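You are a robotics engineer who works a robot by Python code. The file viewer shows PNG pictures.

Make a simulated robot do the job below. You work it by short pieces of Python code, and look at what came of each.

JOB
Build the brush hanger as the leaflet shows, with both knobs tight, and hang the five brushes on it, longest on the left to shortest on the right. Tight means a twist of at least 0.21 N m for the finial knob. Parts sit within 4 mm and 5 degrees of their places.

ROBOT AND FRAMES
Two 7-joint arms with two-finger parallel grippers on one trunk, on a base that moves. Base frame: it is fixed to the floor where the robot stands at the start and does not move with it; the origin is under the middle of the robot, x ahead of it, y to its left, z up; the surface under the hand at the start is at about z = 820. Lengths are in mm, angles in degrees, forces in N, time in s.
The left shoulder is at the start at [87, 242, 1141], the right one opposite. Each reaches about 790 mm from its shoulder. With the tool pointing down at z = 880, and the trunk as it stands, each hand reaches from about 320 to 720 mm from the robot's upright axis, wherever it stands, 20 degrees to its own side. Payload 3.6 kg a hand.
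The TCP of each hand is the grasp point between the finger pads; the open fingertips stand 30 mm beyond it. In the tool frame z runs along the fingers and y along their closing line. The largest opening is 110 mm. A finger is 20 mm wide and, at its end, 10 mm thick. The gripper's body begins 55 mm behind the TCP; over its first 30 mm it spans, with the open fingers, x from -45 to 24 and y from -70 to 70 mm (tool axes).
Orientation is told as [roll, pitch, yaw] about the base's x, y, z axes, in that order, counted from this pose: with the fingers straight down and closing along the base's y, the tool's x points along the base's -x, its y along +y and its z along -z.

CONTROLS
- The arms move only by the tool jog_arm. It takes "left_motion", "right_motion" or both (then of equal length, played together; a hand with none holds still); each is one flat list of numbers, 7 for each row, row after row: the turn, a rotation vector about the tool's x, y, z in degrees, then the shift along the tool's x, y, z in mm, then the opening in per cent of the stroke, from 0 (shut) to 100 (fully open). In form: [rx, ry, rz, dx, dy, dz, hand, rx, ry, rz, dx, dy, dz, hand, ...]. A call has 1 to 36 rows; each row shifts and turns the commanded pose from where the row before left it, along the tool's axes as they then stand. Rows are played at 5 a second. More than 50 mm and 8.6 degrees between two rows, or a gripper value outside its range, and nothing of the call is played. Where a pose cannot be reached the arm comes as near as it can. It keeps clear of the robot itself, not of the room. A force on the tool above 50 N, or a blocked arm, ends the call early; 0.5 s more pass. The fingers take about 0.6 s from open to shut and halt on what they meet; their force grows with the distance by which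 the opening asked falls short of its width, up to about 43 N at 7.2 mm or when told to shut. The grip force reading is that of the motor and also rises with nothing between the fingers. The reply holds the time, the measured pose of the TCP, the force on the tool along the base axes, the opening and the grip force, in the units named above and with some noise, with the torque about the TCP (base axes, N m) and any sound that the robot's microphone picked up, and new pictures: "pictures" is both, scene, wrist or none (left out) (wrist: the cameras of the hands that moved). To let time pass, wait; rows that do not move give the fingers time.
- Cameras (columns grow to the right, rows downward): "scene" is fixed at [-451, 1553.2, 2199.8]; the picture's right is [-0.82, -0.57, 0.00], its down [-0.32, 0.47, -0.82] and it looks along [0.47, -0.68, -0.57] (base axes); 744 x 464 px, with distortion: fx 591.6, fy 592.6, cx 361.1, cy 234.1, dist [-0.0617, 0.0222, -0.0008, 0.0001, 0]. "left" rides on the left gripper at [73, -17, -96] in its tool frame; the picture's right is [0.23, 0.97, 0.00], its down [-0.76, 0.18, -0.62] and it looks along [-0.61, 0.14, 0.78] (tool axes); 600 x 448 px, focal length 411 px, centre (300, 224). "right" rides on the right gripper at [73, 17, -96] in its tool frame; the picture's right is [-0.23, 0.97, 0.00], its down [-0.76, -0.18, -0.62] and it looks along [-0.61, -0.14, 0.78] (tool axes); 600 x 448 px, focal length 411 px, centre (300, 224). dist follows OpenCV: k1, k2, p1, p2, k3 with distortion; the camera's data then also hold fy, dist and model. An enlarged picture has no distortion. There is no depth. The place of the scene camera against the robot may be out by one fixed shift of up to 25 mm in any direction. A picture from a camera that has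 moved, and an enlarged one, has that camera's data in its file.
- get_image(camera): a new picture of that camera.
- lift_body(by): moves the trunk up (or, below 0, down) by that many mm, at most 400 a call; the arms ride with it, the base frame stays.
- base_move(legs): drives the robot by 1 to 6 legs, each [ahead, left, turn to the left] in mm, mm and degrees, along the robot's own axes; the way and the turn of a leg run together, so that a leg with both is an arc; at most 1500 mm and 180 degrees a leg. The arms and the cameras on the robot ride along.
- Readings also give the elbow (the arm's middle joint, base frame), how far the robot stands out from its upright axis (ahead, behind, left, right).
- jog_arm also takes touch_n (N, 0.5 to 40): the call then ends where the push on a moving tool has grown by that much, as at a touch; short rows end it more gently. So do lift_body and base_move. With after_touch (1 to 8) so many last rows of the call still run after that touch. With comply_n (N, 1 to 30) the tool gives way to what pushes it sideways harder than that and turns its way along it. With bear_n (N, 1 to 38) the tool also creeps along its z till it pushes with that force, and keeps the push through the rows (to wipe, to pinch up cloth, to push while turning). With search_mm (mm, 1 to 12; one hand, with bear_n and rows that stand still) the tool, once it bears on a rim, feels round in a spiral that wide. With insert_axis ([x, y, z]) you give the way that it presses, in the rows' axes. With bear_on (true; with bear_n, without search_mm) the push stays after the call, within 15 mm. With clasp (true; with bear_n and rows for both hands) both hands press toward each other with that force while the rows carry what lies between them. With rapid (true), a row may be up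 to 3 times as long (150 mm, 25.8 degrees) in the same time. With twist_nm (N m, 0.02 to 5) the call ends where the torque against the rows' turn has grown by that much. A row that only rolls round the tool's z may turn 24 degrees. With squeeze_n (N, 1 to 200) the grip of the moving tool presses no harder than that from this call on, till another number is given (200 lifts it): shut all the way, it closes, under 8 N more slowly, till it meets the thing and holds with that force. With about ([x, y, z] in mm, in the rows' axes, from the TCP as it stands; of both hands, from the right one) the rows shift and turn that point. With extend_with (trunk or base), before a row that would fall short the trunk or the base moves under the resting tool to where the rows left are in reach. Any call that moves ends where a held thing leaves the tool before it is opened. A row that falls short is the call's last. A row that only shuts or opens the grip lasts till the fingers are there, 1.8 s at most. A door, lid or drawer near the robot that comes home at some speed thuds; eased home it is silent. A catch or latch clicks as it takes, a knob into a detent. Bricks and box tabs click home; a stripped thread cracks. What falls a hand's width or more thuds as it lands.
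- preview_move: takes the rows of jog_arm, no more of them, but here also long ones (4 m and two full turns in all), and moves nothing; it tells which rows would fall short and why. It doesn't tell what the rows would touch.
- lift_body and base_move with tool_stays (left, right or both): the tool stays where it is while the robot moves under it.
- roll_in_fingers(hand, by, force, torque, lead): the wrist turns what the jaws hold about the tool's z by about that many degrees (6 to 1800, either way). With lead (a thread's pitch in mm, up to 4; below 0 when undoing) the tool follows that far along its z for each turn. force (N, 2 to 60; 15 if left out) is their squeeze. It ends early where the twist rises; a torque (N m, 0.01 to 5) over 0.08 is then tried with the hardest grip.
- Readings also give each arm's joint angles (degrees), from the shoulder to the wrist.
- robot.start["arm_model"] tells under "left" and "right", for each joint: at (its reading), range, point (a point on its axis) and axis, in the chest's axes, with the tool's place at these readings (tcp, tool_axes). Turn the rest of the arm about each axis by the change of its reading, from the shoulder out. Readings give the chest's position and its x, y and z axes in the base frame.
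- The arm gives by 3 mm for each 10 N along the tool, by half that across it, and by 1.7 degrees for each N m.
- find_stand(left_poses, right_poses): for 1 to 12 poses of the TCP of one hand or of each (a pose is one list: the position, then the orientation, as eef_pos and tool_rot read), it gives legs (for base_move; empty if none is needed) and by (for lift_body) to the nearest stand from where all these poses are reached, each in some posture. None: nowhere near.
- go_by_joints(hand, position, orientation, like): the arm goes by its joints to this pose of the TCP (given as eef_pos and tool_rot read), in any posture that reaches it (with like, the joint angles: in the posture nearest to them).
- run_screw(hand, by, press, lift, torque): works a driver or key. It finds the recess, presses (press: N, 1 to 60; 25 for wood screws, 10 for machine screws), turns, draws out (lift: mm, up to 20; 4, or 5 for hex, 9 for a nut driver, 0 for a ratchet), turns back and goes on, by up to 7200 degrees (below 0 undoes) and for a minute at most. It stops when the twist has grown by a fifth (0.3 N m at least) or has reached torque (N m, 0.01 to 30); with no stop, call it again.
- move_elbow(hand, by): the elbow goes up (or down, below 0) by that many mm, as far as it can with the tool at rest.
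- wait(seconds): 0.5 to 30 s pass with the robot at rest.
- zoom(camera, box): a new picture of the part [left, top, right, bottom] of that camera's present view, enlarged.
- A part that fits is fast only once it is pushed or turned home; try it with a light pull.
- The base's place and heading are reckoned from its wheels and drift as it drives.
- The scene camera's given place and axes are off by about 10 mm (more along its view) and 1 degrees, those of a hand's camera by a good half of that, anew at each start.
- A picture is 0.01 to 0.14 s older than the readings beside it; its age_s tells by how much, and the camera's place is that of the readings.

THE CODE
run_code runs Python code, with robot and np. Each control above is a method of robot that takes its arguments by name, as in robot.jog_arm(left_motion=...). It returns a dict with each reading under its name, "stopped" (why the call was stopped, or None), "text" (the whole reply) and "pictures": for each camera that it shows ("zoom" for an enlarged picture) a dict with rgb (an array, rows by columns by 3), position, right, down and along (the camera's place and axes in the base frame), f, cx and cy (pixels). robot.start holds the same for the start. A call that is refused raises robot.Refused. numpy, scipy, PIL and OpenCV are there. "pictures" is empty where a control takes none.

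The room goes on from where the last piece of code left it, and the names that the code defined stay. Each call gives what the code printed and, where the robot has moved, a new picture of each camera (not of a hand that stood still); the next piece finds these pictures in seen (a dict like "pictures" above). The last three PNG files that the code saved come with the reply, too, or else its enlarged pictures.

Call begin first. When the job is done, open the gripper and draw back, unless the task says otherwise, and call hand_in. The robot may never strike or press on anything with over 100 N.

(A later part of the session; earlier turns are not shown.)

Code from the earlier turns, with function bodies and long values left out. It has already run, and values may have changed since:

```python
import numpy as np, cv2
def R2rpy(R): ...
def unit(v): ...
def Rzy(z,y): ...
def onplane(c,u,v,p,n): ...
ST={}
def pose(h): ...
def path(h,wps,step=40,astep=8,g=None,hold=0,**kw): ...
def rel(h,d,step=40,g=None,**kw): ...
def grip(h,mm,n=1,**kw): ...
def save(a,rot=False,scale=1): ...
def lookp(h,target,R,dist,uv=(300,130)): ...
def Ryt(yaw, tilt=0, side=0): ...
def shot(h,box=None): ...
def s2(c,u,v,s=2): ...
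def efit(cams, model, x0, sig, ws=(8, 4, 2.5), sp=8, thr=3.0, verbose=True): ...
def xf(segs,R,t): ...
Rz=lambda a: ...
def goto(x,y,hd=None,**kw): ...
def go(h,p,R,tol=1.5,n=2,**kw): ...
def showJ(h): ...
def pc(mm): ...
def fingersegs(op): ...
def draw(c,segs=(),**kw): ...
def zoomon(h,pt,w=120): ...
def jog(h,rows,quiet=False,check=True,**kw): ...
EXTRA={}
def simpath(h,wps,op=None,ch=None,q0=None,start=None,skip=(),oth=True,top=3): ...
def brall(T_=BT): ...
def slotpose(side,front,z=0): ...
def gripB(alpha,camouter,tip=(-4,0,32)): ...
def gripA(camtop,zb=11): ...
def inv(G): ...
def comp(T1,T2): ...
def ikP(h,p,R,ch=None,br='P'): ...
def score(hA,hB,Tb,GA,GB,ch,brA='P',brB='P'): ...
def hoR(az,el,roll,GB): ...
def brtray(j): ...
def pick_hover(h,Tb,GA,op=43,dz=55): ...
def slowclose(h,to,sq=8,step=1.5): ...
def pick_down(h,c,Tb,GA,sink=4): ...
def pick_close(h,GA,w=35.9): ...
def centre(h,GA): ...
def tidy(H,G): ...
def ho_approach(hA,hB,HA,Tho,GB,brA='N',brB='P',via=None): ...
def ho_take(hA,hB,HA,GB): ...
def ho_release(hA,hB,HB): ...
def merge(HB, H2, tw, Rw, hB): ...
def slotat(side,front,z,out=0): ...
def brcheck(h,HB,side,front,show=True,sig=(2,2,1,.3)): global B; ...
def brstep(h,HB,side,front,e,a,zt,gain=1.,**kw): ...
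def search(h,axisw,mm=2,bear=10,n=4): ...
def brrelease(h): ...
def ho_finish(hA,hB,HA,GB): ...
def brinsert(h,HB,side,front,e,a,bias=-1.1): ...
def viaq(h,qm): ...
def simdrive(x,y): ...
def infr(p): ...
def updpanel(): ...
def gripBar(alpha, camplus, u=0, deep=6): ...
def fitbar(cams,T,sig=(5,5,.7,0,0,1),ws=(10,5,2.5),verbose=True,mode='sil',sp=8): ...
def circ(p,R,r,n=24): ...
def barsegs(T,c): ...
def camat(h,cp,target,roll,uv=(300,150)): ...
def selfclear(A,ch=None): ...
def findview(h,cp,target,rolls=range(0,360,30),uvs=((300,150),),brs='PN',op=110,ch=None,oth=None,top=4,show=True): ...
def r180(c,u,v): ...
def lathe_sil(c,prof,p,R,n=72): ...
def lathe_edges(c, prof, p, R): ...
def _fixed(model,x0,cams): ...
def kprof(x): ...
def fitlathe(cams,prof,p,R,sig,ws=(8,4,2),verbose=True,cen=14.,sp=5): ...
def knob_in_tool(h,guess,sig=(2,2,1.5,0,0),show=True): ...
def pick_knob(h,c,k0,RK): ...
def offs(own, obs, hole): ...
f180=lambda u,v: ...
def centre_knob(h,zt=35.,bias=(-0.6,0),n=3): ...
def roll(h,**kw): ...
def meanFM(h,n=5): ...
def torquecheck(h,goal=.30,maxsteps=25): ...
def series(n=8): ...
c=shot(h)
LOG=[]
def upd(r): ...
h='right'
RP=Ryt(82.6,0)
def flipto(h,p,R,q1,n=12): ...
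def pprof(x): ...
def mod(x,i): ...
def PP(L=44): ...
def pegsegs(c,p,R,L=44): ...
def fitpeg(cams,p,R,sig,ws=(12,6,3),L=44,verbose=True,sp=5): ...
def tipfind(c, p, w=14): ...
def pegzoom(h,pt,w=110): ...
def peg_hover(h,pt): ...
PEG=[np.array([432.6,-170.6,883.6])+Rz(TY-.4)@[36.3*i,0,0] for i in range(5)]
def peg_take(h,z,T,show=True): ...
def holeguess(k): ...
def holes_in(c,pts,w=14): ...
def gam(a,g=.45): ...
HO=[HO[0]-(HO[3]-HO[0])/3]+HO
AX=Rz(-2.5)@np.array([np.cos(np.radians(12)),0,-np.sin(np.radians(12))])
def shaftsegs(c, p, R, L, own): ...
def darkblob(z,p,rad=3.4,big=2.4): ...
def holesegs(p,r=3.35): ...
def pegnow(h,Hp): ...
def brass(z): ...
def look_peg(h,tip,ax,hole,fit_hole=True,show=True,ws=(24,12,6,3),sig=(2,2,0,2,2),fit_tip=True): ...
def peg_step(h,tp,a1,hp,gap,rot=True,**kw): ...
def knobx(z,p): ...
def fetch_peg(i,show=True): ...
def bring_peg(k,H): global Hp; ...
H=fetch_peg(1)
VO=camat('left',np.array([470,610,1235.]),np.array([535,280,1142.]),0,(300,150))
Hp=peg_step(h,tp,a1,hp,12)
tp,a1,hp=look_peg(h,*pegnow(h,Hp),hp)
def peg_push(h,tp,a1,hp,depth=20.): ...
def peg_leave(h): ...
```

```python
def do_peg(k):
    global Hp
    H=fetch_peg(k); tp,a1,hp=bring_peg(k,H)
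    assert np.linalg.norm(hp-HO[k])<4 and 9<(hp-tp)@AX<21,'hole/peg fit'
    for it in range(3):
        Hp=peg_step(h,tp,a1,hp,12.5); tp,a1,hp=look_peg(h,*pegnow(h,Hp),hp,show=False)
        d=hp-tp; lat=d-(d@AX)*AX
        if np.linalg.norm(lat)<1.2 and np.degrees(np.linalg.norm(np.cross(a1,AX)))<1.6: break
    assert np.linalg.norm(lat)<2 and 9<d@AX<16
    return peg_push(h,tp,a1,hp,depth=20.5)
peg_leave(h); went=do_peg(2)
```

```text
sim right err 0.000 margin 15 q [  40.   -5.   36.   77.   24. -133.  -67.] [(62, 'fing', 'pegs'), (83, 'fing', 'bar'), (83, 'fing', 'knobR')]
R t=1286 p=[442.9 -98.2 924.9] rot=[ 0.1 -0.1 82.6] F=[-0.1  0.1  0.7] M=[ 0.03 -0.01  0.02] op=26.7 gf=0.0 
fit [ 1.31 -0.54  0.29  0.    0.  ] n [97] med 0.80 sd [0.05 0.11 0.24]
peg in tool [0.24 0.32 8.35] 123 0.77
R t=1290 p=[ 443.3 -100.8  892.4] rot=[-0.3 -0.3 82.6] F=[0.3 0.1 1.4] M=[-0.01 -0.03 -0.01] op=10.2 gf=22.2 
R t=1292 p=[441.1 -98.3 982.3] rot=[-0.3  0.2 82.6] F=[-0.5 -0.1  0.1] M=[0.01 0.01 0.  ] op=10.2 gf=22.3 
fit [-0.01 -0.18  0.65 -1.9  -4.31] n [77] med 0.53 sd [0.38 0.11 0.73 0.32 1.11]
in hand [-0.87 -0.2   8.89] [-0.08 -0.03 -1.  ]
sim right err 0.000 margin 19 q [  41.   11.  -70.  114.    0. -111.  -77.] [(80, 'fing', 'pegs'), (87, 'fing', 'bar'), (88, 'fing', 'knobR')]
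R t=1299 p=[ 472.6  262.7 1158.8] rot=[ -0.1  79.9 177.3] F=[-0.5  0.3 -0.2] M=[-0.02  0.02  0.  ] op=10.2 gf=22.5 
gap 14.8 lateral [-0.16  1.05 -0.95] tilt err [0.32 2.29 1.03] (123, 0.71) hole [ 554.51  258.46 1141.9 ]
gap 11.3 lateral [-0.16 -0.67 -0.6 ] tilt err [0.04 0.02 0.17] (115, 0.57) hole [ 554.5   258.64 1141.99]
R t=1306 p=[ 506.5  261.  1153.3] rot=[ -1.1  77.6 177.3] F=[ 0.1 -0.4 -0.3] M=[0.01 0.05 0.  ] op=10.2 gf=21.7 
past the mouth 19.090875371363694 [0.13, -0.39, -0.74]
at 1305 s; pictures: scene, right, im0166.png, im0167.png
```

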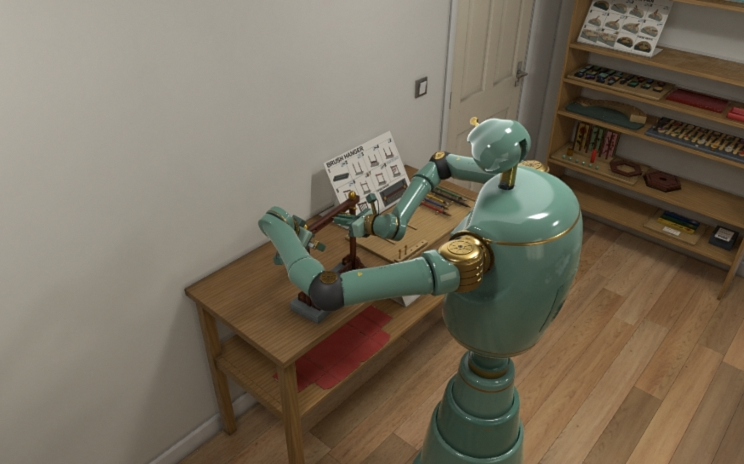

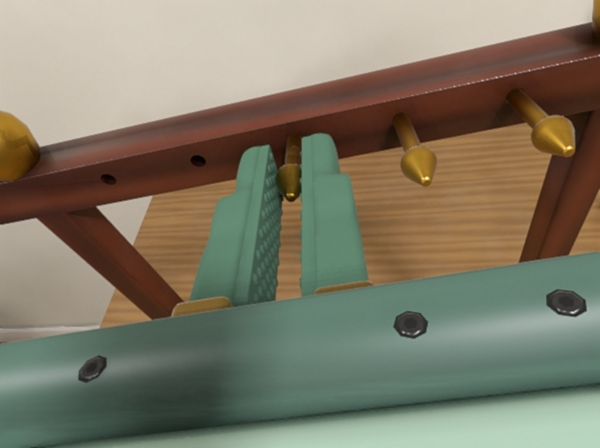

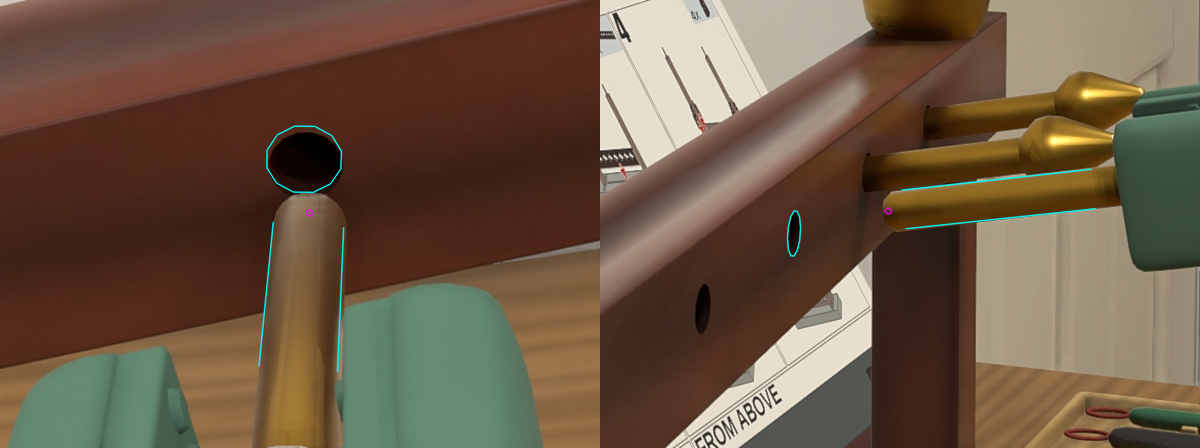

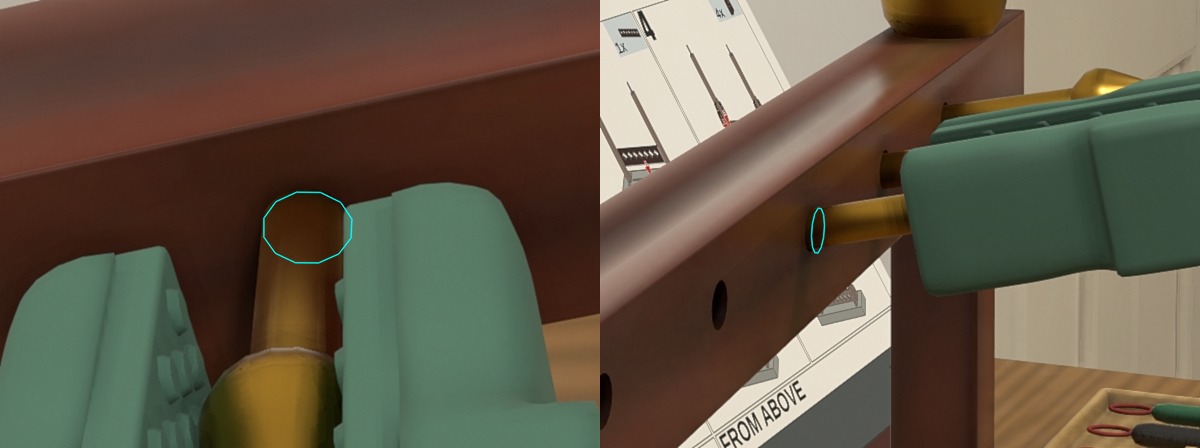

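```python
r=rel(h,AX*1.5,step=.7,touch_n=2.5,quiet=True); peg_leave(h)
VO=camat('left',np.array([470,670,1240.]),np.array([535,320,1142.]),0,(300,150)); path('left',[VO],hold=2,quiet=True)
went=do_peg(3)
```

```text
sim right err 0.000 margin 14 q [  38.   -7.   30.   78.   28. -135.  -60.] [(62, 'fing', 'pegs'), (81, 'fing', 'bar'), (84, 'fing', 'knobR')]
R t=1317 p=[448.3 -60.7 923.9] rot=[ 0.5  0.  82.4] F=[-0.3 -0.8  0.5] M=[ 0.01 -0.03 -0.03] op=26.2 gf=0.2 
fit [ 1.18 -0.23  0.29  0.    0.  ] n [92] med 0.78 sd [0.05 0.1  0.23]
peg in tool [-1.34  0.12  9.45] 121 0.89
peg in tool [ 0.33 -0.18  9.8 ] 118 0.84
R t=1322 p=[447.7 -62.8 895.1] rot=[-0.2  0.2 83. ] F=[ 0.1 -0.3 -0.1] M=[ 0.01 -0.01  0.  ] op=10.2 gf=24.1 
R t=1325 p=[447.7 -63.2 986. ] rot=[-0.3  0.1 82.9] F=[-0.1 -0.4 -0.7] M=[ 0.01  0.   -0.02] op=10.2 gf=23.8 
fit [ 0.31 -0.13 -0.02 -1.11 -0.61] n [68] med 0.63 sd [0.32 0.09 0.63 0.26 0.87]
in hand [ 0.19 -0.1   9.52] [-0.01 -0.02 -1.  ]
sim right err 0.000 margin 20 q [  39.    3.  -68.  107.   -6. -107.  -81.] [(83, 'fing', 'pegs'), (87, 'fing', 'bar'), (89, 'fing', 'knobR')]
R t=1331 p=[ 475.1  305.1 1158.3] rot=[ -0.4  80.  177.1] F=[ 0.2  1.  -0.2] M=[-0.04 -0.01 -0.01] op=10.2 gf=23.9 
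gap 14.2 lateral [-0.22 -0.72 -0.9 ] tilt err [0.32 1.97 1.09] (113, 0.54) hole [ 556.49  300.21 1142.27]
gap 12.3 lateral [0.12 0.81 0.41] tilt err [-0.05  0.25 -0.28] (113, 0.49) hole [ 556.29  301.13 1142.46]
R t=1338 p=[ 508.2  301.4 1153. ] rot=[ -1.3  78.1 177.2] F=[ 0.1 -0.3 -1.2] M=[0.03 0.05 0.04] op=10.2 gf=23.6 
past the mouth 20.372575649025595 [-0.05, 0.68, -0.77]
at 1338 s; pictures: scene, right, left, im0168.png, im0169.png
```

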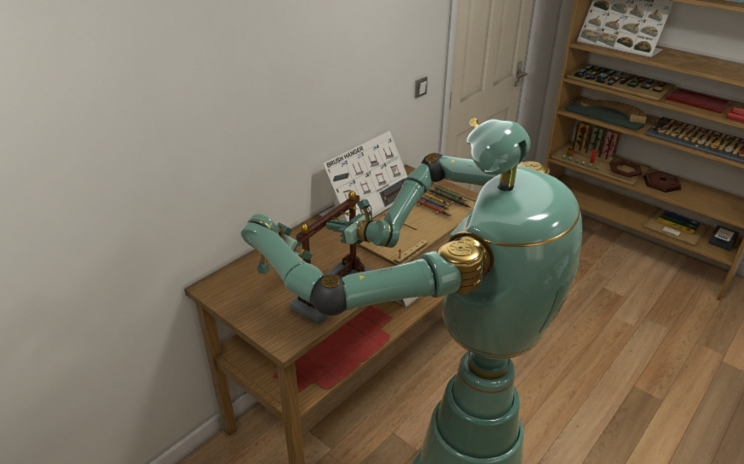

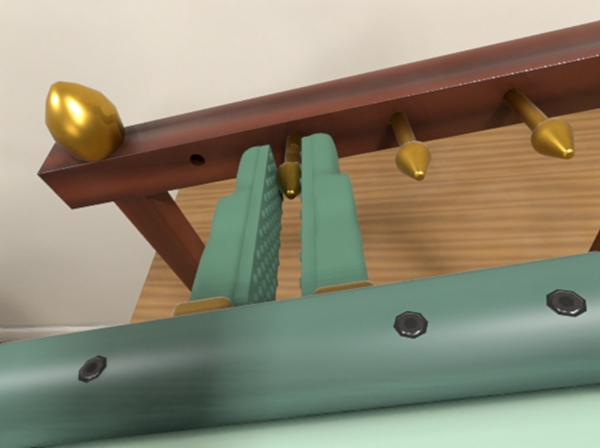

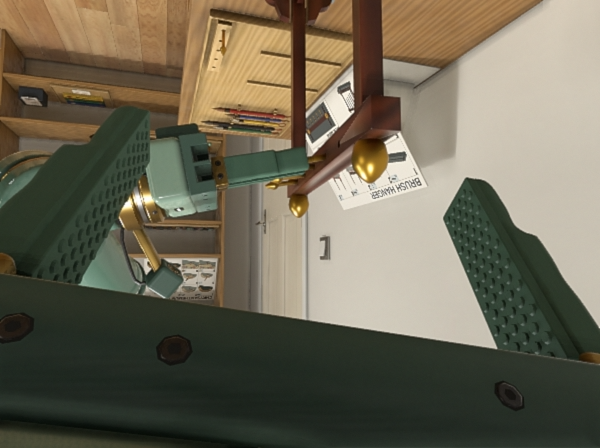

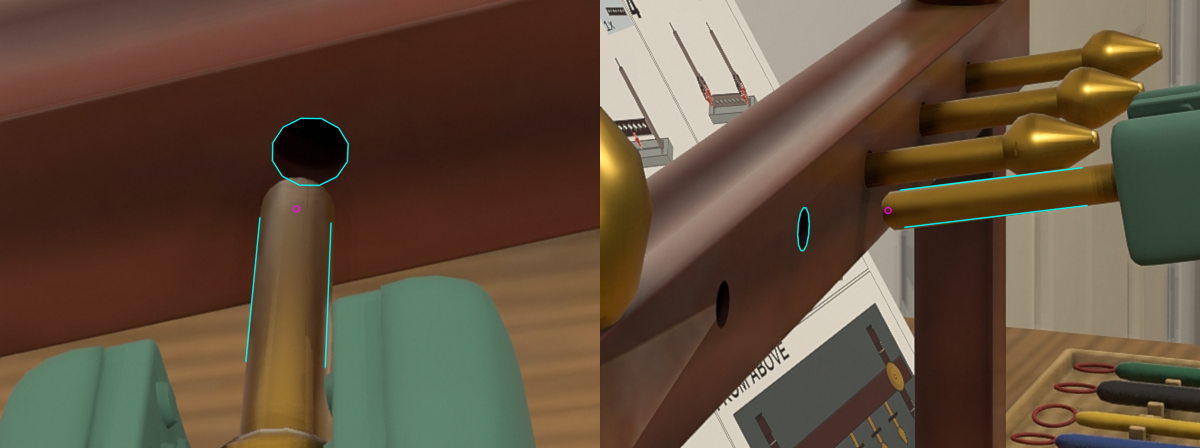

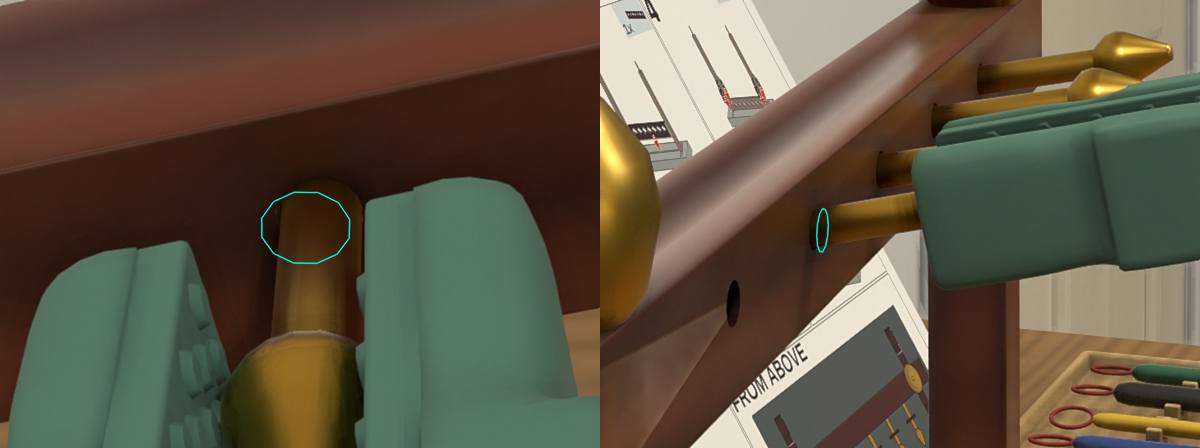

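```python
r=rel(h,AX*1.5,step=.7,touch_n=2.5,quiet=True); peg_leave(h)
went=do_peg(4)
```

```text
sim right err 0.000 margin 13 q [  36.   -8.   23.   79.   32. -137.  -52.] [(62, 'fing', 'pegs'), (82, 'fing', 'bar'), (84, 'fing', 'postR')]
R t=1349 p=[453.  -27.7 925.9] rot=[-0.2  0.1 82.8] F=[ 0.2 -0.6  0. ] M=[-0.01  0.03  0.01] op=26.2 gf=0.0 
fit [ 1.76 -1.62  0.52  0.    0.  ] n [92] med 1.21 sd [0.05 0.11 0.24]
peg in tool [ 1.88 -0.6   9.45] 110 0.81
peg in tool [ 0.54 -0.24  8.95] 121 1.03
peg in tool [-0.58  0.08  9.31] 116 0.72
R t=1356 p=[454.4 -28.3 894.3] rot=[ 0.2 -0.1 82.3] F=[-0.2  0.5  0.4] M=[ 0.02 -0.02 -0.01] op=10.4 gf=23.2 
R t=1359 p=[455.3 -27.5 985.9] rot=[ 0.3 -0.2 82.3] F=[ 0.4  0.2 -0.2] M=[ 0.02 -0.04  0.  ] op=10.4 gf=23.6 
fit [ 0.18 -0.22 -0.04 -0.21 -2.82] n [81] med 0.52 sd [0.36 0.12 0.71 0.3  1.07]
in hand [-0.38  0.18  9.56] [-0.05 -0.   -1.  ]
sim right err 0.000 margin 19 q [  40.   -4.  -69.   99.   -7. -108.  -80.] [(83, 'fing', 'pegs'), (87, 'fing', 'bar'), (88, 'fing', 'postR')]
R t=1367 p=[ 474.9  346.2 1158.8] rot=[ -0.1  80.1 177.5] F=[0.1 0.4 0.6] M=[0.   0.02 0.03] op=10.4 gf=23.0 
gap 15.0 lateral [-0.23  0.29 -1.13] tilt err [-0.04  1.45 -0.46] (129, 0.54) hole [ 558.01  343.01 1142.47]
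gap 10.6 lateral [-0.06  1.09 -0.49] tilt err [ 0.27 -0.83  1.42] (125, 0.69) hole [ 558.15  342.21 1142.2 ]
gap 12.7 lateral [ 0.3  -0.26  1.47] tilt err [-0.25  0.67 -1.33] (129, 0.39) hole [ 558.1   342.68 1142.39]
gap 12.9 lateral [ 0.1  -0.43  0.55] tilt err [ 0.17 -0.72  0.97] (128, 0.8) hole [ 558.15  342.2  1142.3 ]
R t=1374 p=[ 499.2  345.  1156.3] rot=[  1.3  78.6 178.7] F=[ 0.   0.3 -0.8] M=[-0.02  0.02  0.  ] op=10.4 gf=22.6 STOP: stopped in row 20 (right hand): the force on the tool changed by as much as was asked; the commanded pose now lies on the row's line, as far along as 
past the mouth 7.757885833419657 [0.0, -0.65, -0.23]
at 1374 s; pictures: scene, right, im0170.png, im0171.png
```

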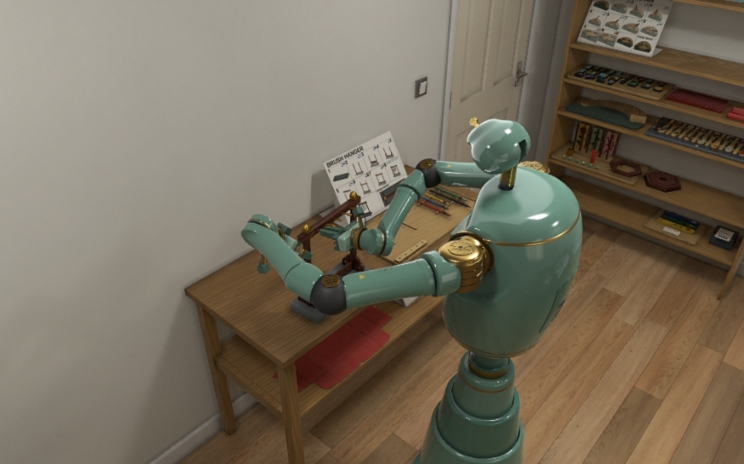

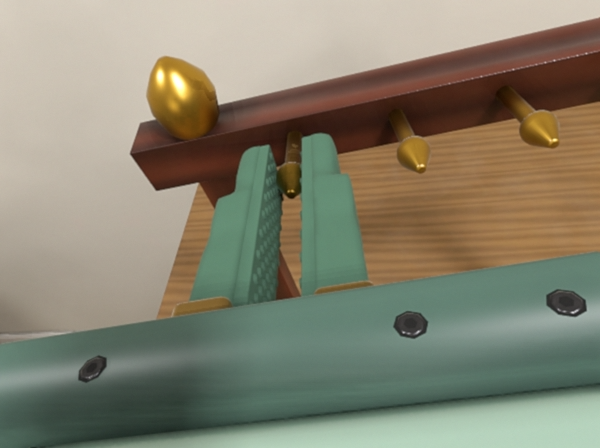

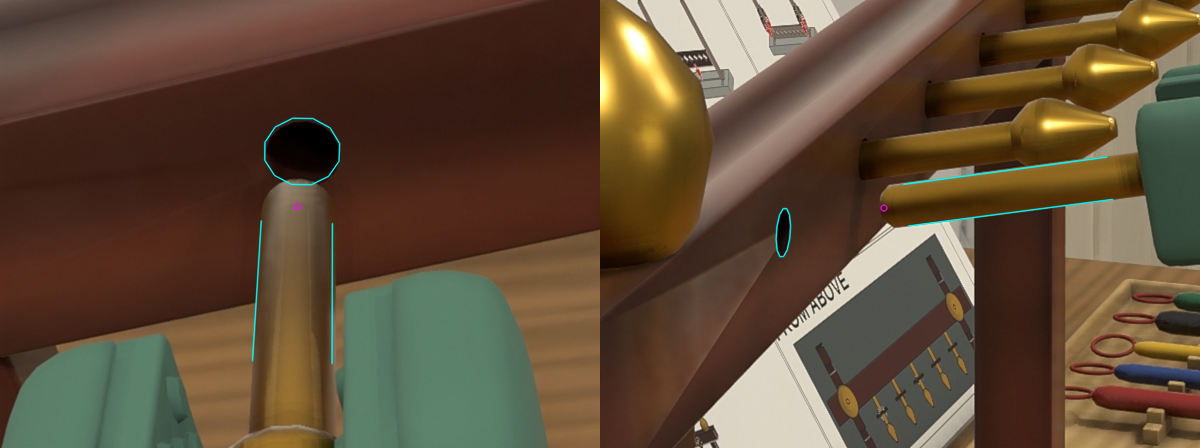

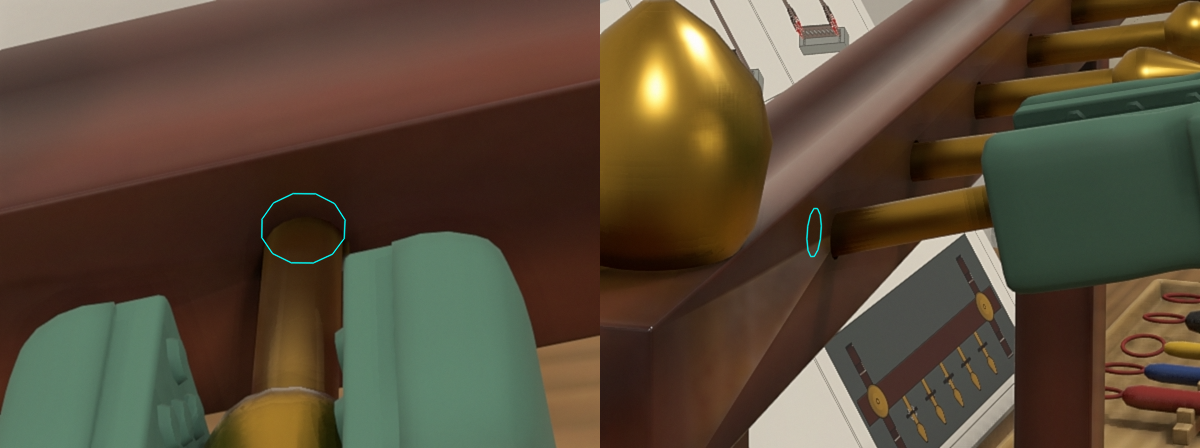

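```python
hp=HO[4]; p0,R0_=pose(h)
r=path(h,[(p0+AX*13,None)],step=.9,touch_n=2.5,hold=3); print((pose(h)[0]-p0),ST['right_mean force'])
zs=zoomon('left',hp-AX*12,100)[1]; zr=zoomon(h,hp,110)[1]
save(np.hstack([draw(zr,holesegs(hp),scale=1),draw(zs,holesegs(hp),scale=1)[::-1,::-1]]))
```

```text
R t=1378 p=[ 511.5  347.3 1153. ] rot=[  1.3  78.7 178.6] F=[-0.1  0.4  0.6] M=[0.04 0.01 0.02] op=10.4 gf=23.0 
[12.3  2.3 -3.3] [-0.43, 0.52, 0.41]
at 1378 s; pictures: scene, right, im0172.png
```

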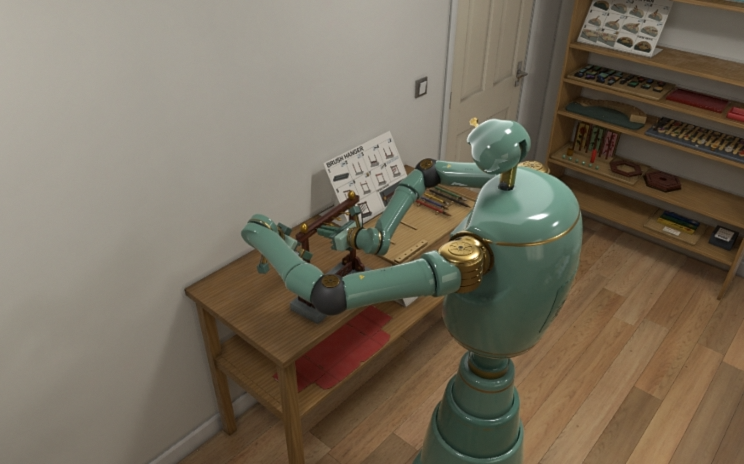

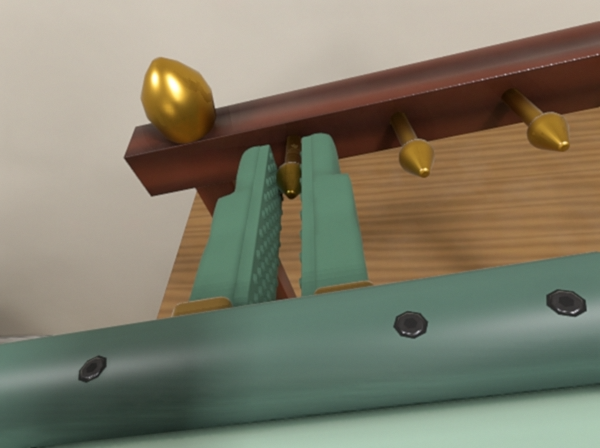

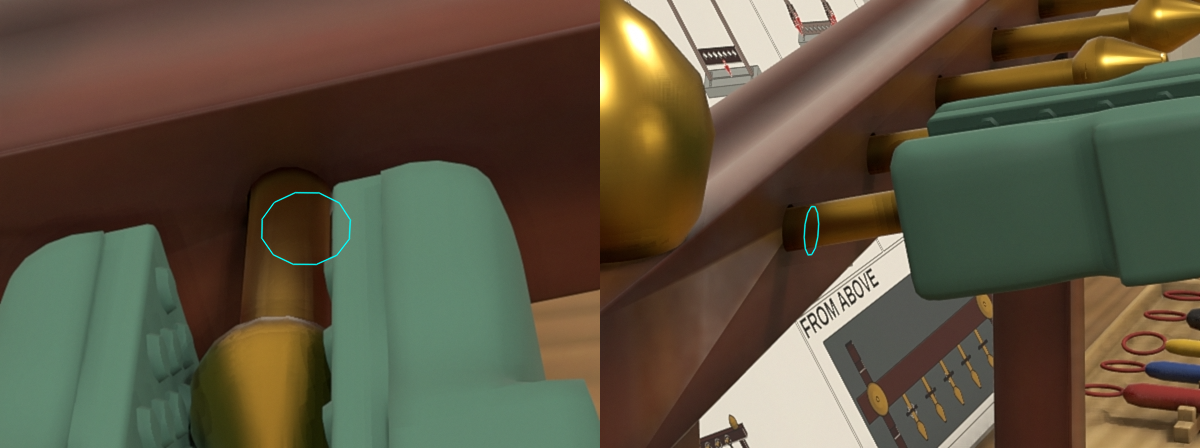

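```python
peg_leave(h)
Rv=Ryt(177.5,28); pv=lookp(h,np.array([530,258,1145.]),Rv,250,(300,75)); print(pv)
wps=[((440,330,1200),Ryt(177.5,60)),(pv,Rv)]; simpath(h,wps,op=110); path(h,wps,g=100,hold=2); showJ(h)
cT=shot(h); zT=[zoomon(h,HO[k]-AX*20,110)[1] for k in range(5)]
save(cT,scale=2)
```

```text
[ 467.91  259.72 1271.64]
sim right err 0.000 margin 24 q [ 105.   15.  -90.   92.  109. -107.  -65.] [(61, 'fing', 'knobL'), (68, 'fing', 'postL'), (70, 'fing', 'bar')]
R t=1384 p=[ 470.4  259.  1268.5] rot=[ -0.3  28.  177.8] F=[ 0.4  0.9 -0.5] M=[ 0.02 -0.02 -0.03] op=110.1 gf=0.0 
   J right [  97.6   14.3  -80.3   92.3  106.9 -116.9  -63.4] elbow [298.7, -12.0, 1380.6]
at 1384 s; pictures: scene, right, im0173.png
```

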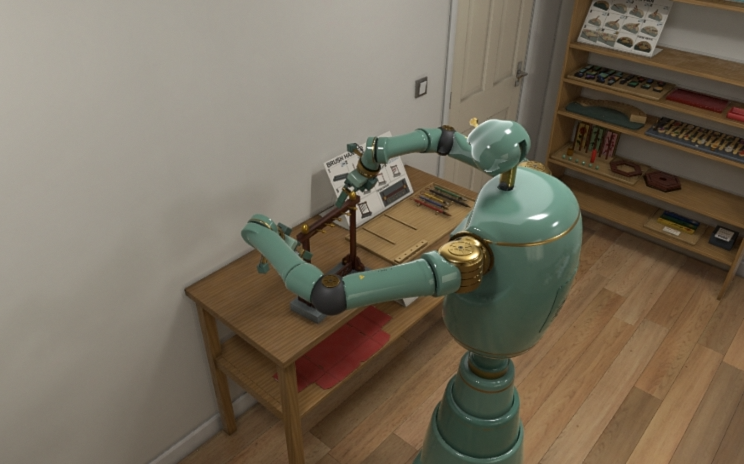

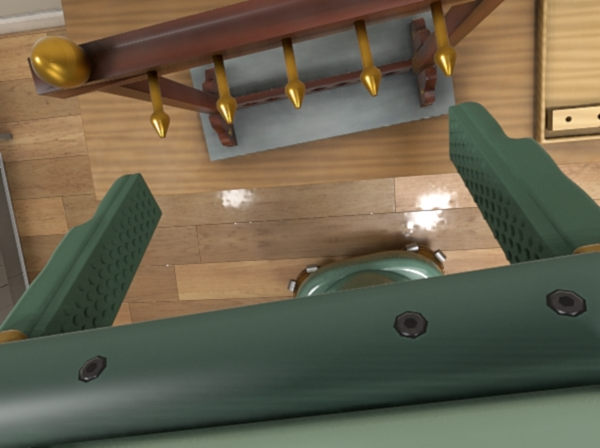

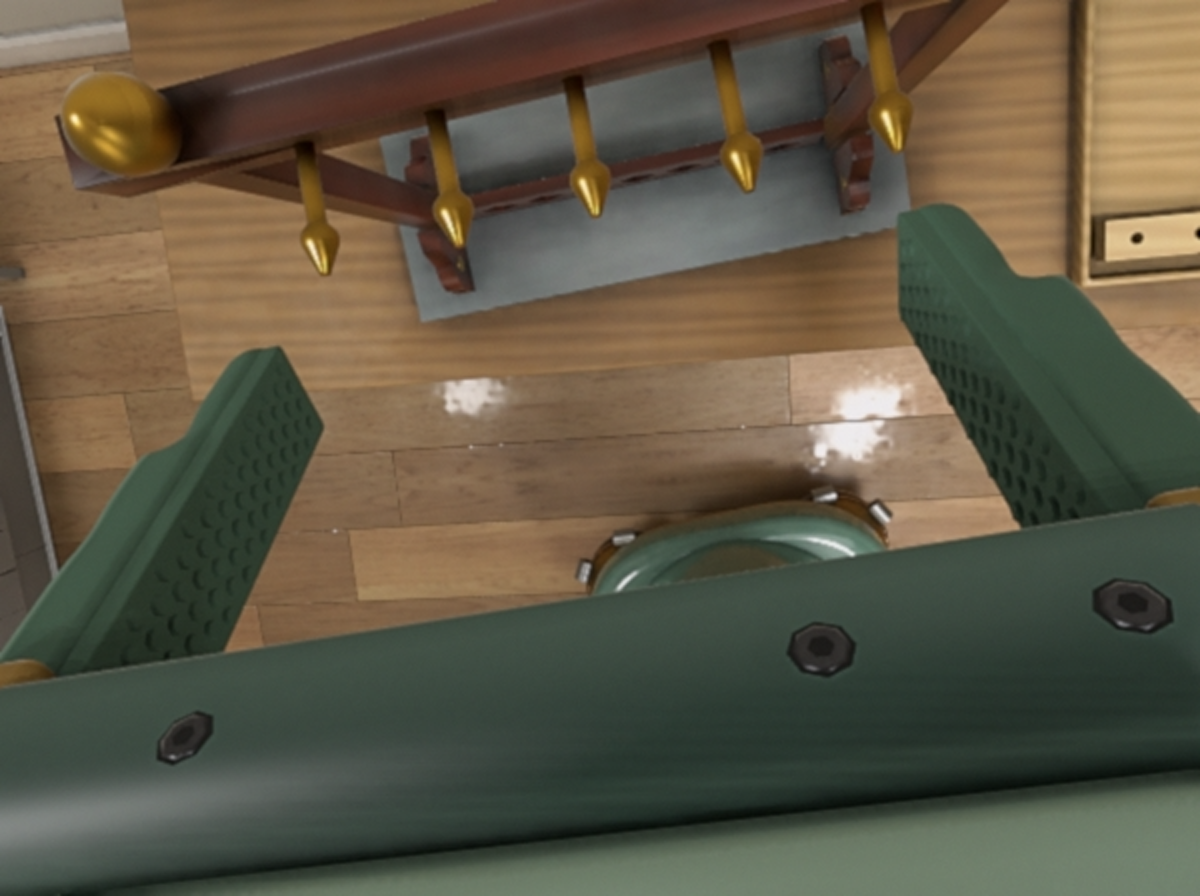

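```python
nrm=np.cross(AX,Rz(-2.5)@[0,1,0])
PT=[onplane(*s2(cT,u,v),HO[2],nrm) for u,v in[(899,150),(750,192),(596,216),(459,247),(325,274)]]
print([round(float((HO[k]-PT[k])@AX),1) for k in range(5)],PT)
RQ=Rzy(Rz(-2.5)@np.array([-np.sin(np.radians(9)),0,-np.cos(np.radians(9))]),-AX); print(R2rpy(RQ),RQ[:,0])
def pinchpose(k,out=40.):
    mid=HO[k]+AX*(22.6-out)/2; return mid-RQ[:,2]*(30-6)
pq=pinchpose(1); wps=[((490,230,1270),Ryt(130,10)),(pq+[0,0,70],RQ),(pq+[0,0,38],RQ)]
EXTRA['pegrow']=([180,40,14],Rz(87.5),np.array([534,258,1147.]))
simpath(h,wps+[(pq,RQ)],op=80,top=5); path(h,wps,g=pc(80),hold=2); showJ(h)
VO=camat('left',np.array([535,680,1175.]),np.array([540,260,1148.]),0,(300,150)); simpath('left',[VO],op=110); path('left',[VO],hold=2,quiet=True)
zs=zoomon('left',HO[1]-AX*8+[0,0,15],150)[1]; c=shot(h)
save(np.hstack([draw(c,xf(fingersegs(80),RQ,pq),scale=1),draw(zs,xf(fingersegs(80),RQ,pq),scale=1)[::-1,::-1]]))
```

```text
[41.6, 44.3, 41.8, 42.2, 41.6] [array([ 510.53,  176.57, 1150.43]), array([ 509.6 ,  217.33, 1151.  ]), array([ 513.93,  260.7 , 1150.49]), array([ 515.27,  302.04, 1150.58]), array([ 517.62,  344.44, 1150.48])]
[ 9.   0.  87.5] [-0.04 -1.   -0.  ]
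sim right err 0.111 margin 9 q [  82.  -13.  -16.   23.   70. -140.  -13.] [(7, 'fing', 'pegrow'), (10, 'fing', 'bar'), (55, 'body', 'knobR'), (56, 'cam', 'knobR'), (56, 'fing', 'knobR')]
Traceback (most recent call last):
  File "code203", line 9, in <module>
    simpath(h,wps+[(pq,RQ)],op=80,top=5); path(h,wps,g=pc(80),hold=2); showJ(h)
                                          ~~~~^^^^^^^^^^^^^^^^^^^^^^^
Short: right hand would fall short: row 13 (row 13: the arm is stretched; short by 11.0 mm and 7.0 degrees; no clear posture reaches the last pose from here; it does with the base 100.0 mm ahead and 0.0 to the left; it does with the tool turned by [-1.0, -30.0, 0.0] degrees about the base axes; with extend_with the robot looks for a place from which the rows are in reach)
at 1384 s; pictures: scene
```

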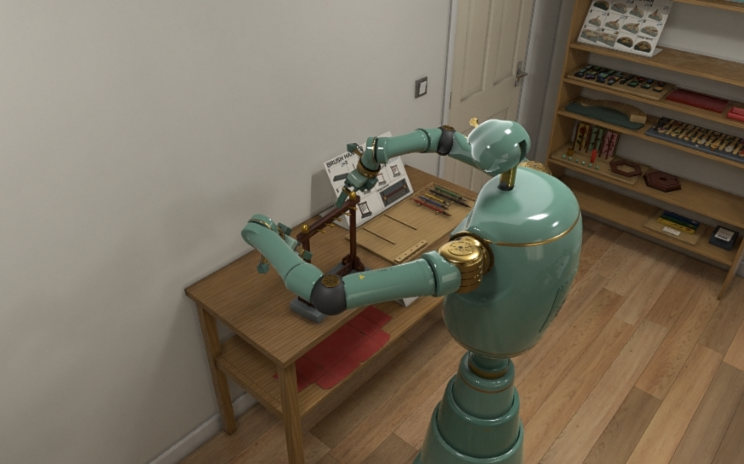

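```python
if simdrive(85,370)>30: goto(85,370)
pq=pinchpose(1); wps=[((560,280,1275),Ryt(130,10)),(pq+[0,0,80],RQ),(pq+[0,0,45],RQ)]
simpath(h,wps+[(pq,RQ)],op=80,top=5); path(h,wps,g=pc(80),hold=2); showJ(h)
VO=camat('left',np.array([535,700,1175.]),np.array([540,260,1148.]),0,(300,150)); simpath('left',[VO],op=110); path('left',[VO],hold=2,quiet=True)
zs=zoomon('left',HO[1]-AX*8+[0,0,15],150)[1]; c=shot(h)
save(np.hstack([draw(c,xf(fingersegs(80),RQ,pq),pts=PT+HO,scale=1),draw(zs,xf(fingersegs(80),RQ,pq),pts=PT,scale=1)[::-1,::-1]]))
```

```text
simdrive [(55, 'right', 'fing', 'knobL'), (73, 'right', 'fing', 'postL'), (83, 'right', 'fing', 'pegrow')]
drive [84.4, 368.6, 0.1] None t 1386.1
sim right err 0.000 margin 12 q [  96.   32.  -93.   90.  138. -114.    8.] [(7, 'fing', 'pegrow'), (10, 'fing', 'bar'), (55, 'body', 'knobR'), (56, 'cam', 'knobR'), (56, 'fing', 'knobR')]
R t=1390 p=[ 545.3  216.  1213.6] rot=[ 8.9 -0.1 87.5] F=[-0.7  0.   0.2] M=[-0.03  0.   -0.03] op=80.2 gf=0.0 
   J right [ 109.3   31.4 -104.5   90.3  146.8 -108.4    3.3] elbow [394.3, -10.4, 1423.1]
sim left err 0.000 margin 46 q [ 70.  62. -71.  98. -68.  73.  76.] [(132, 'fing', 'bar'), (144, 'fing', 'knobL'), (149, 'fing', 'postL')]
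at 1391 s; pictures: scene, right, left, im0174.png
```

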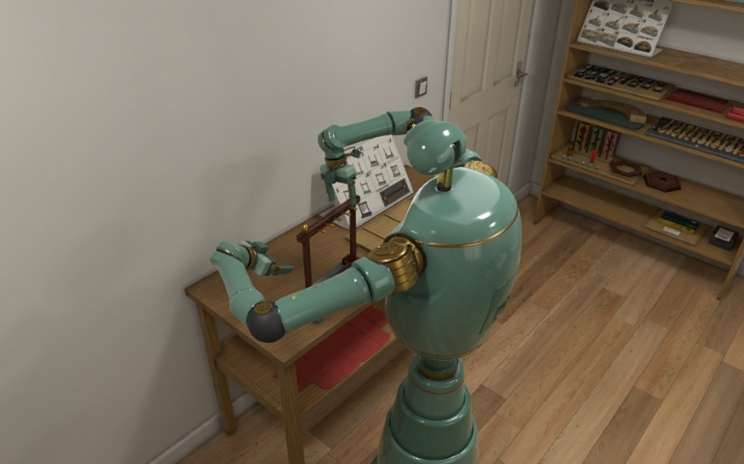

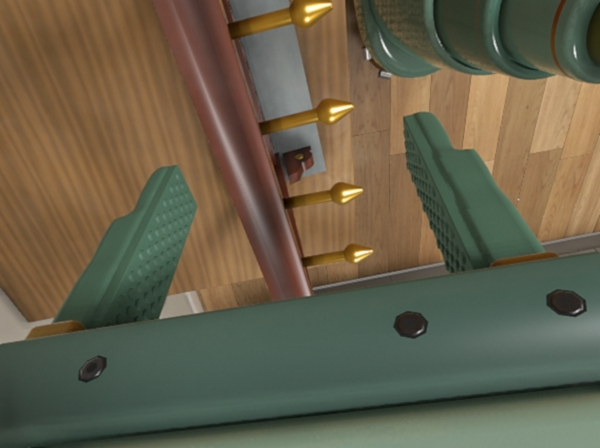

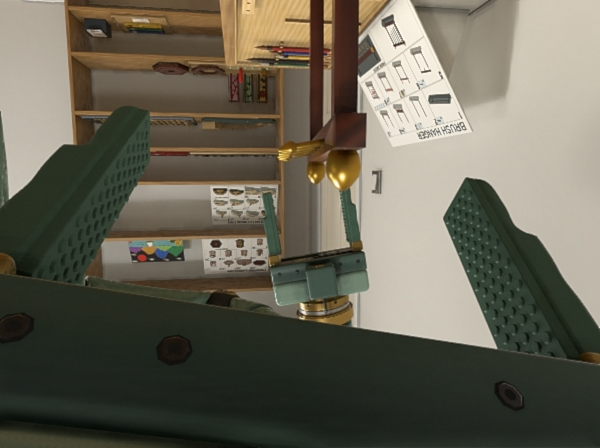

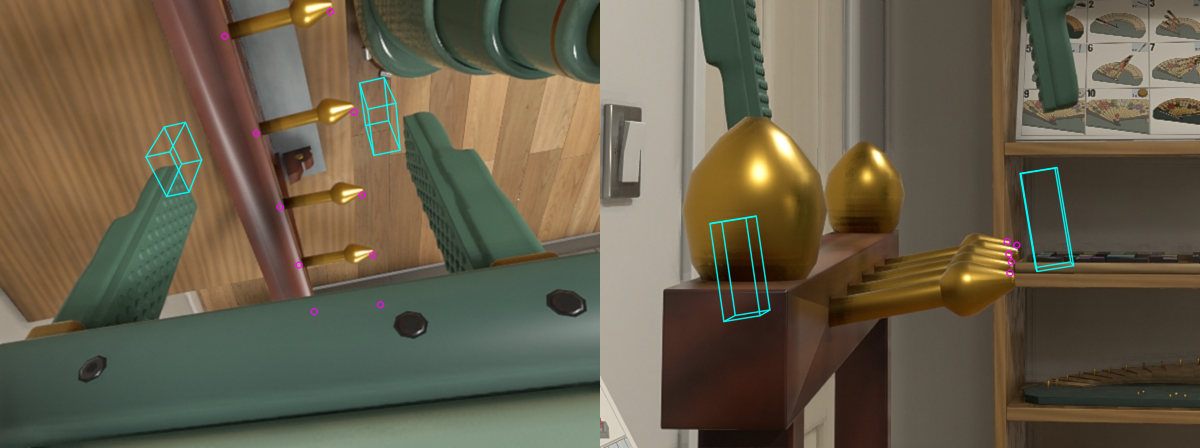

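```python
off=np.array([-0.8,-1.8,-1.])
def pinch(k,out=42,sq=15):
    pq=pinchpose(k,out)+off; go(h,pq+[0,0,40],RQ,step=20,g=pc(80)); r=go(h,pq,RQ,step=6,touch_n=2,tol=1.2)
    if r['stopped']: return
    jog(h,[[0]*6+[pc(72)]]*2,squeeze_n=4,quiet=True)
    jog(h,[[0]*6+[pc(50)]]*3,squeeze_n=4); o1=ST[h+'_opening']
    jog(h,[[0]*6+[pc(50)]]*3,squeeze_n=sq); o2=ST[h+'_opening']
    zs=zoomon('left',HO[k]-AX*10+[0,0,10],130)[1]; c=shot(h)
    grip(h,80,n=2,quiet=True); rel(h,[0,0,42],step=12,touch_n=3,quiet=True); print(k,'openings',o1,o2)
    return np.hstack([c['rgb'],zs['rgb'][::-1,::-1]])
im=pinch(1,44); save(im)
```

```text
R t=1392 p=[ 546.1  213.7 1208. ] rot=[ 8.9  0.  87.1] F=[-0.5  0.   0.9] M=[-0.01  0.03  0.01] op=80.2 gf=0.1 
R t=1394 p=[ 545.2  214.5 1167.8] rot=[ 9.   0.  87.5] F=[ 0.5  0.1 -1. ] M=[-0.01  0.01 -0.02] op=80.2 gf=0.1 
R t=1401 p=[ 545.7  214.1 1167.8] rot=[ 8.8 -0.3 87.6] F=[ 0.2 -0.2  0.1] M=[ 0.01 -0.03  0.01] op=63.2 gf=5.2 
R t=1402 p=[ 545.4  214.1 1167.8] rot=[ 8.8 -0.1 87.7] F=[-0.1 -1.   0.8] M=[ 0.04 -0.05  0.02] op=62.7 gf=12.6 
1 openings 63.2 62.7
at 1405 s; pictures: scene, right, im0175.png
```

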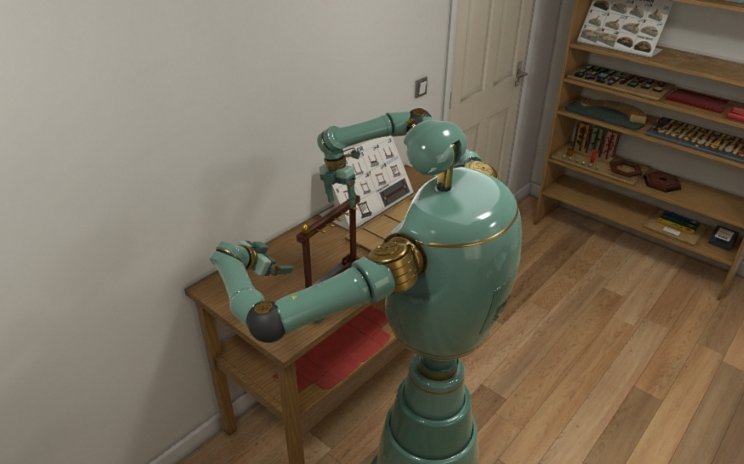

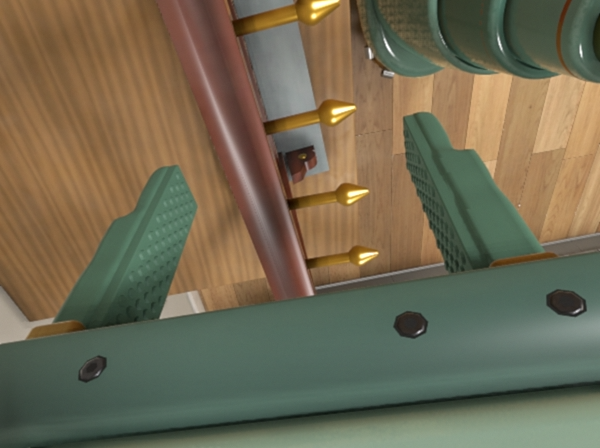

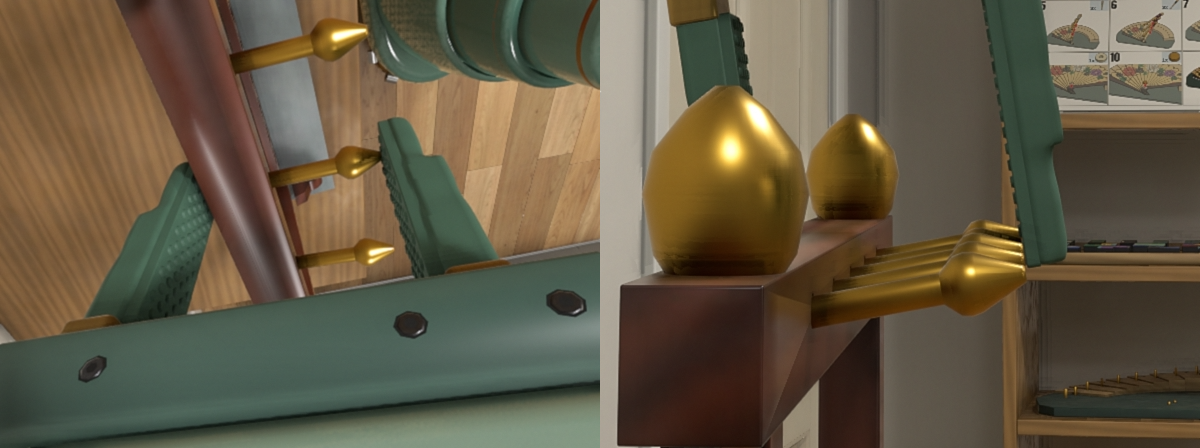

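```python
ims=[]
for k in(0,2,3,4): ims.append(pinch(k))
save(np.vstack(ims[:2])); save(np.vstack(ims[2:])); print(LOG[-5:])
```

```text
R t=1407 p=[ 545.2  172.2 1207.5] rot=[ 8.9 -0.2 87.1] F=[-0.3  0.   0. ] M=[-0.02 -0.04  0.01] op=79.6 gf=0.1 
R t=1409 p=[ 544.5  172.6 1167.3] rot=[ 8.8 -0.1 87.5] F=[ 0.2  0.5 -0.4] M=[-0.01  0.02  0.  ] op=79.6 gf=0.1 
R t=1416 p=[ 544.7  173.  1167.2] rot=[ 8.5  0.3 87.6] F=[-0.9  0.2  1. ] M=[-0.02 -0.04 -0.02] op=63.0 gf=5.1 
R t=1417 p=[ 544.4  172.9 1167.4] rot=[ 8.8  0.1 87.8] F=[-1.3 -0.8  1.3] M=[ 0.03 -0.13  0.03] op=62.5 gf=12.8 
0 openings 63.0 62.5
R t=1423 p=[ 548.5  257.1 1206.8] rot=[ 9.2 -0.2 87.8] F=[ 0.   0.4 -0.7] M=[-0.02  0.    0.  ] op=79.8 gf=0.1 
R t=1426 p=[ 547.3  256.8 1167.1] rot=[ 9.   0.  87.4] F=[-0.6 -0.3 -0.2] M=[-0.01 -0.02  0.01] op=79.8 gf=0.1 
R t=1433 p=[ 547.4  257.  1167.4] rot=[ 9.   0.  87.4] F=[ 0.1 -0.8  0.4] M=[ 0.   -0.02 -0.01] op=63.5 gf=3.8 
R t=1434 p=[ 547.5  257.3 1167.4] rot=[ 9.   0.  87.4] F=[-0.6 -0.6 -1.3] M=[ 0.   -0.09 -0.02] op=63.0 gf=12.2 
2 openings 63.5 63.0
R t=1439 p=[ 549.3  299.8 1206.3] rot=[ 9.   0.  87.5] F=[-0.1 -0.3  0. ] M=[-0.01  0.05  0.  ] op=80.1 gf=0.1 
R t=1442 p=[ 550.3  298.7 1164.4] rot=[ 8.5 -0.2 87.5] F=[ 0.8 -1.2  0.8] M=[-0.01 -0.01 -0.04] op=80.1 gf=0.1 
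R t=1450 p=[ 550.3  298.7 1164.1] rot=[ 8.8 -0.2 87.6] F=[0.4 0.6 1.5] M=[ 0.   -0.06  0.02] op=63.4 gf=6.4 
R t=1450 p=[ 550.5  298.7 1164. ] rot=[ 8.4 -0.2 87.6] F=[-1.  -0.1  2. ] M=[ 0.01 -0.04  0.03] op=63.1 gf=12.0 
3 openings 63.4 63.1
R t=1456 p=[ 551.5  340.  1206.4] rot=[ 9.3 -0.2 87.6] F=[-0.4 -0.2 -0.6] M=[0.01 0.02 0.02] op=80.1 gf=0.1 
R t=1458 p=[ 552.8  340.5 1166.4] rot=[ 9.   0.2 87.6] F=[-0.4 -0.1 -1. ] M=[-0.02 -0.01 -0.02] op=80.1 gf=0.1 
R t=1464 p=[ 550.5  340.2 1166. ] rot=[ 9.   0.2 87.6] F=[0.2 1.  1. ] M=[ 0.   -0.07 -0.02] op=63.8 gf=3.0 
R t=1465 p=[ 552.6  340.6 1165.1] rot=[ 9.1  0.2 87.7] F=[ 1.2  0.5 -1.2] M=[ 0.02 -0.05  0.04] op=62.8 gf=12.3 
4 openings 63.8 62.8
[]
at 1469 s; pictures: scene, right, im0176.png, im0177.png
```

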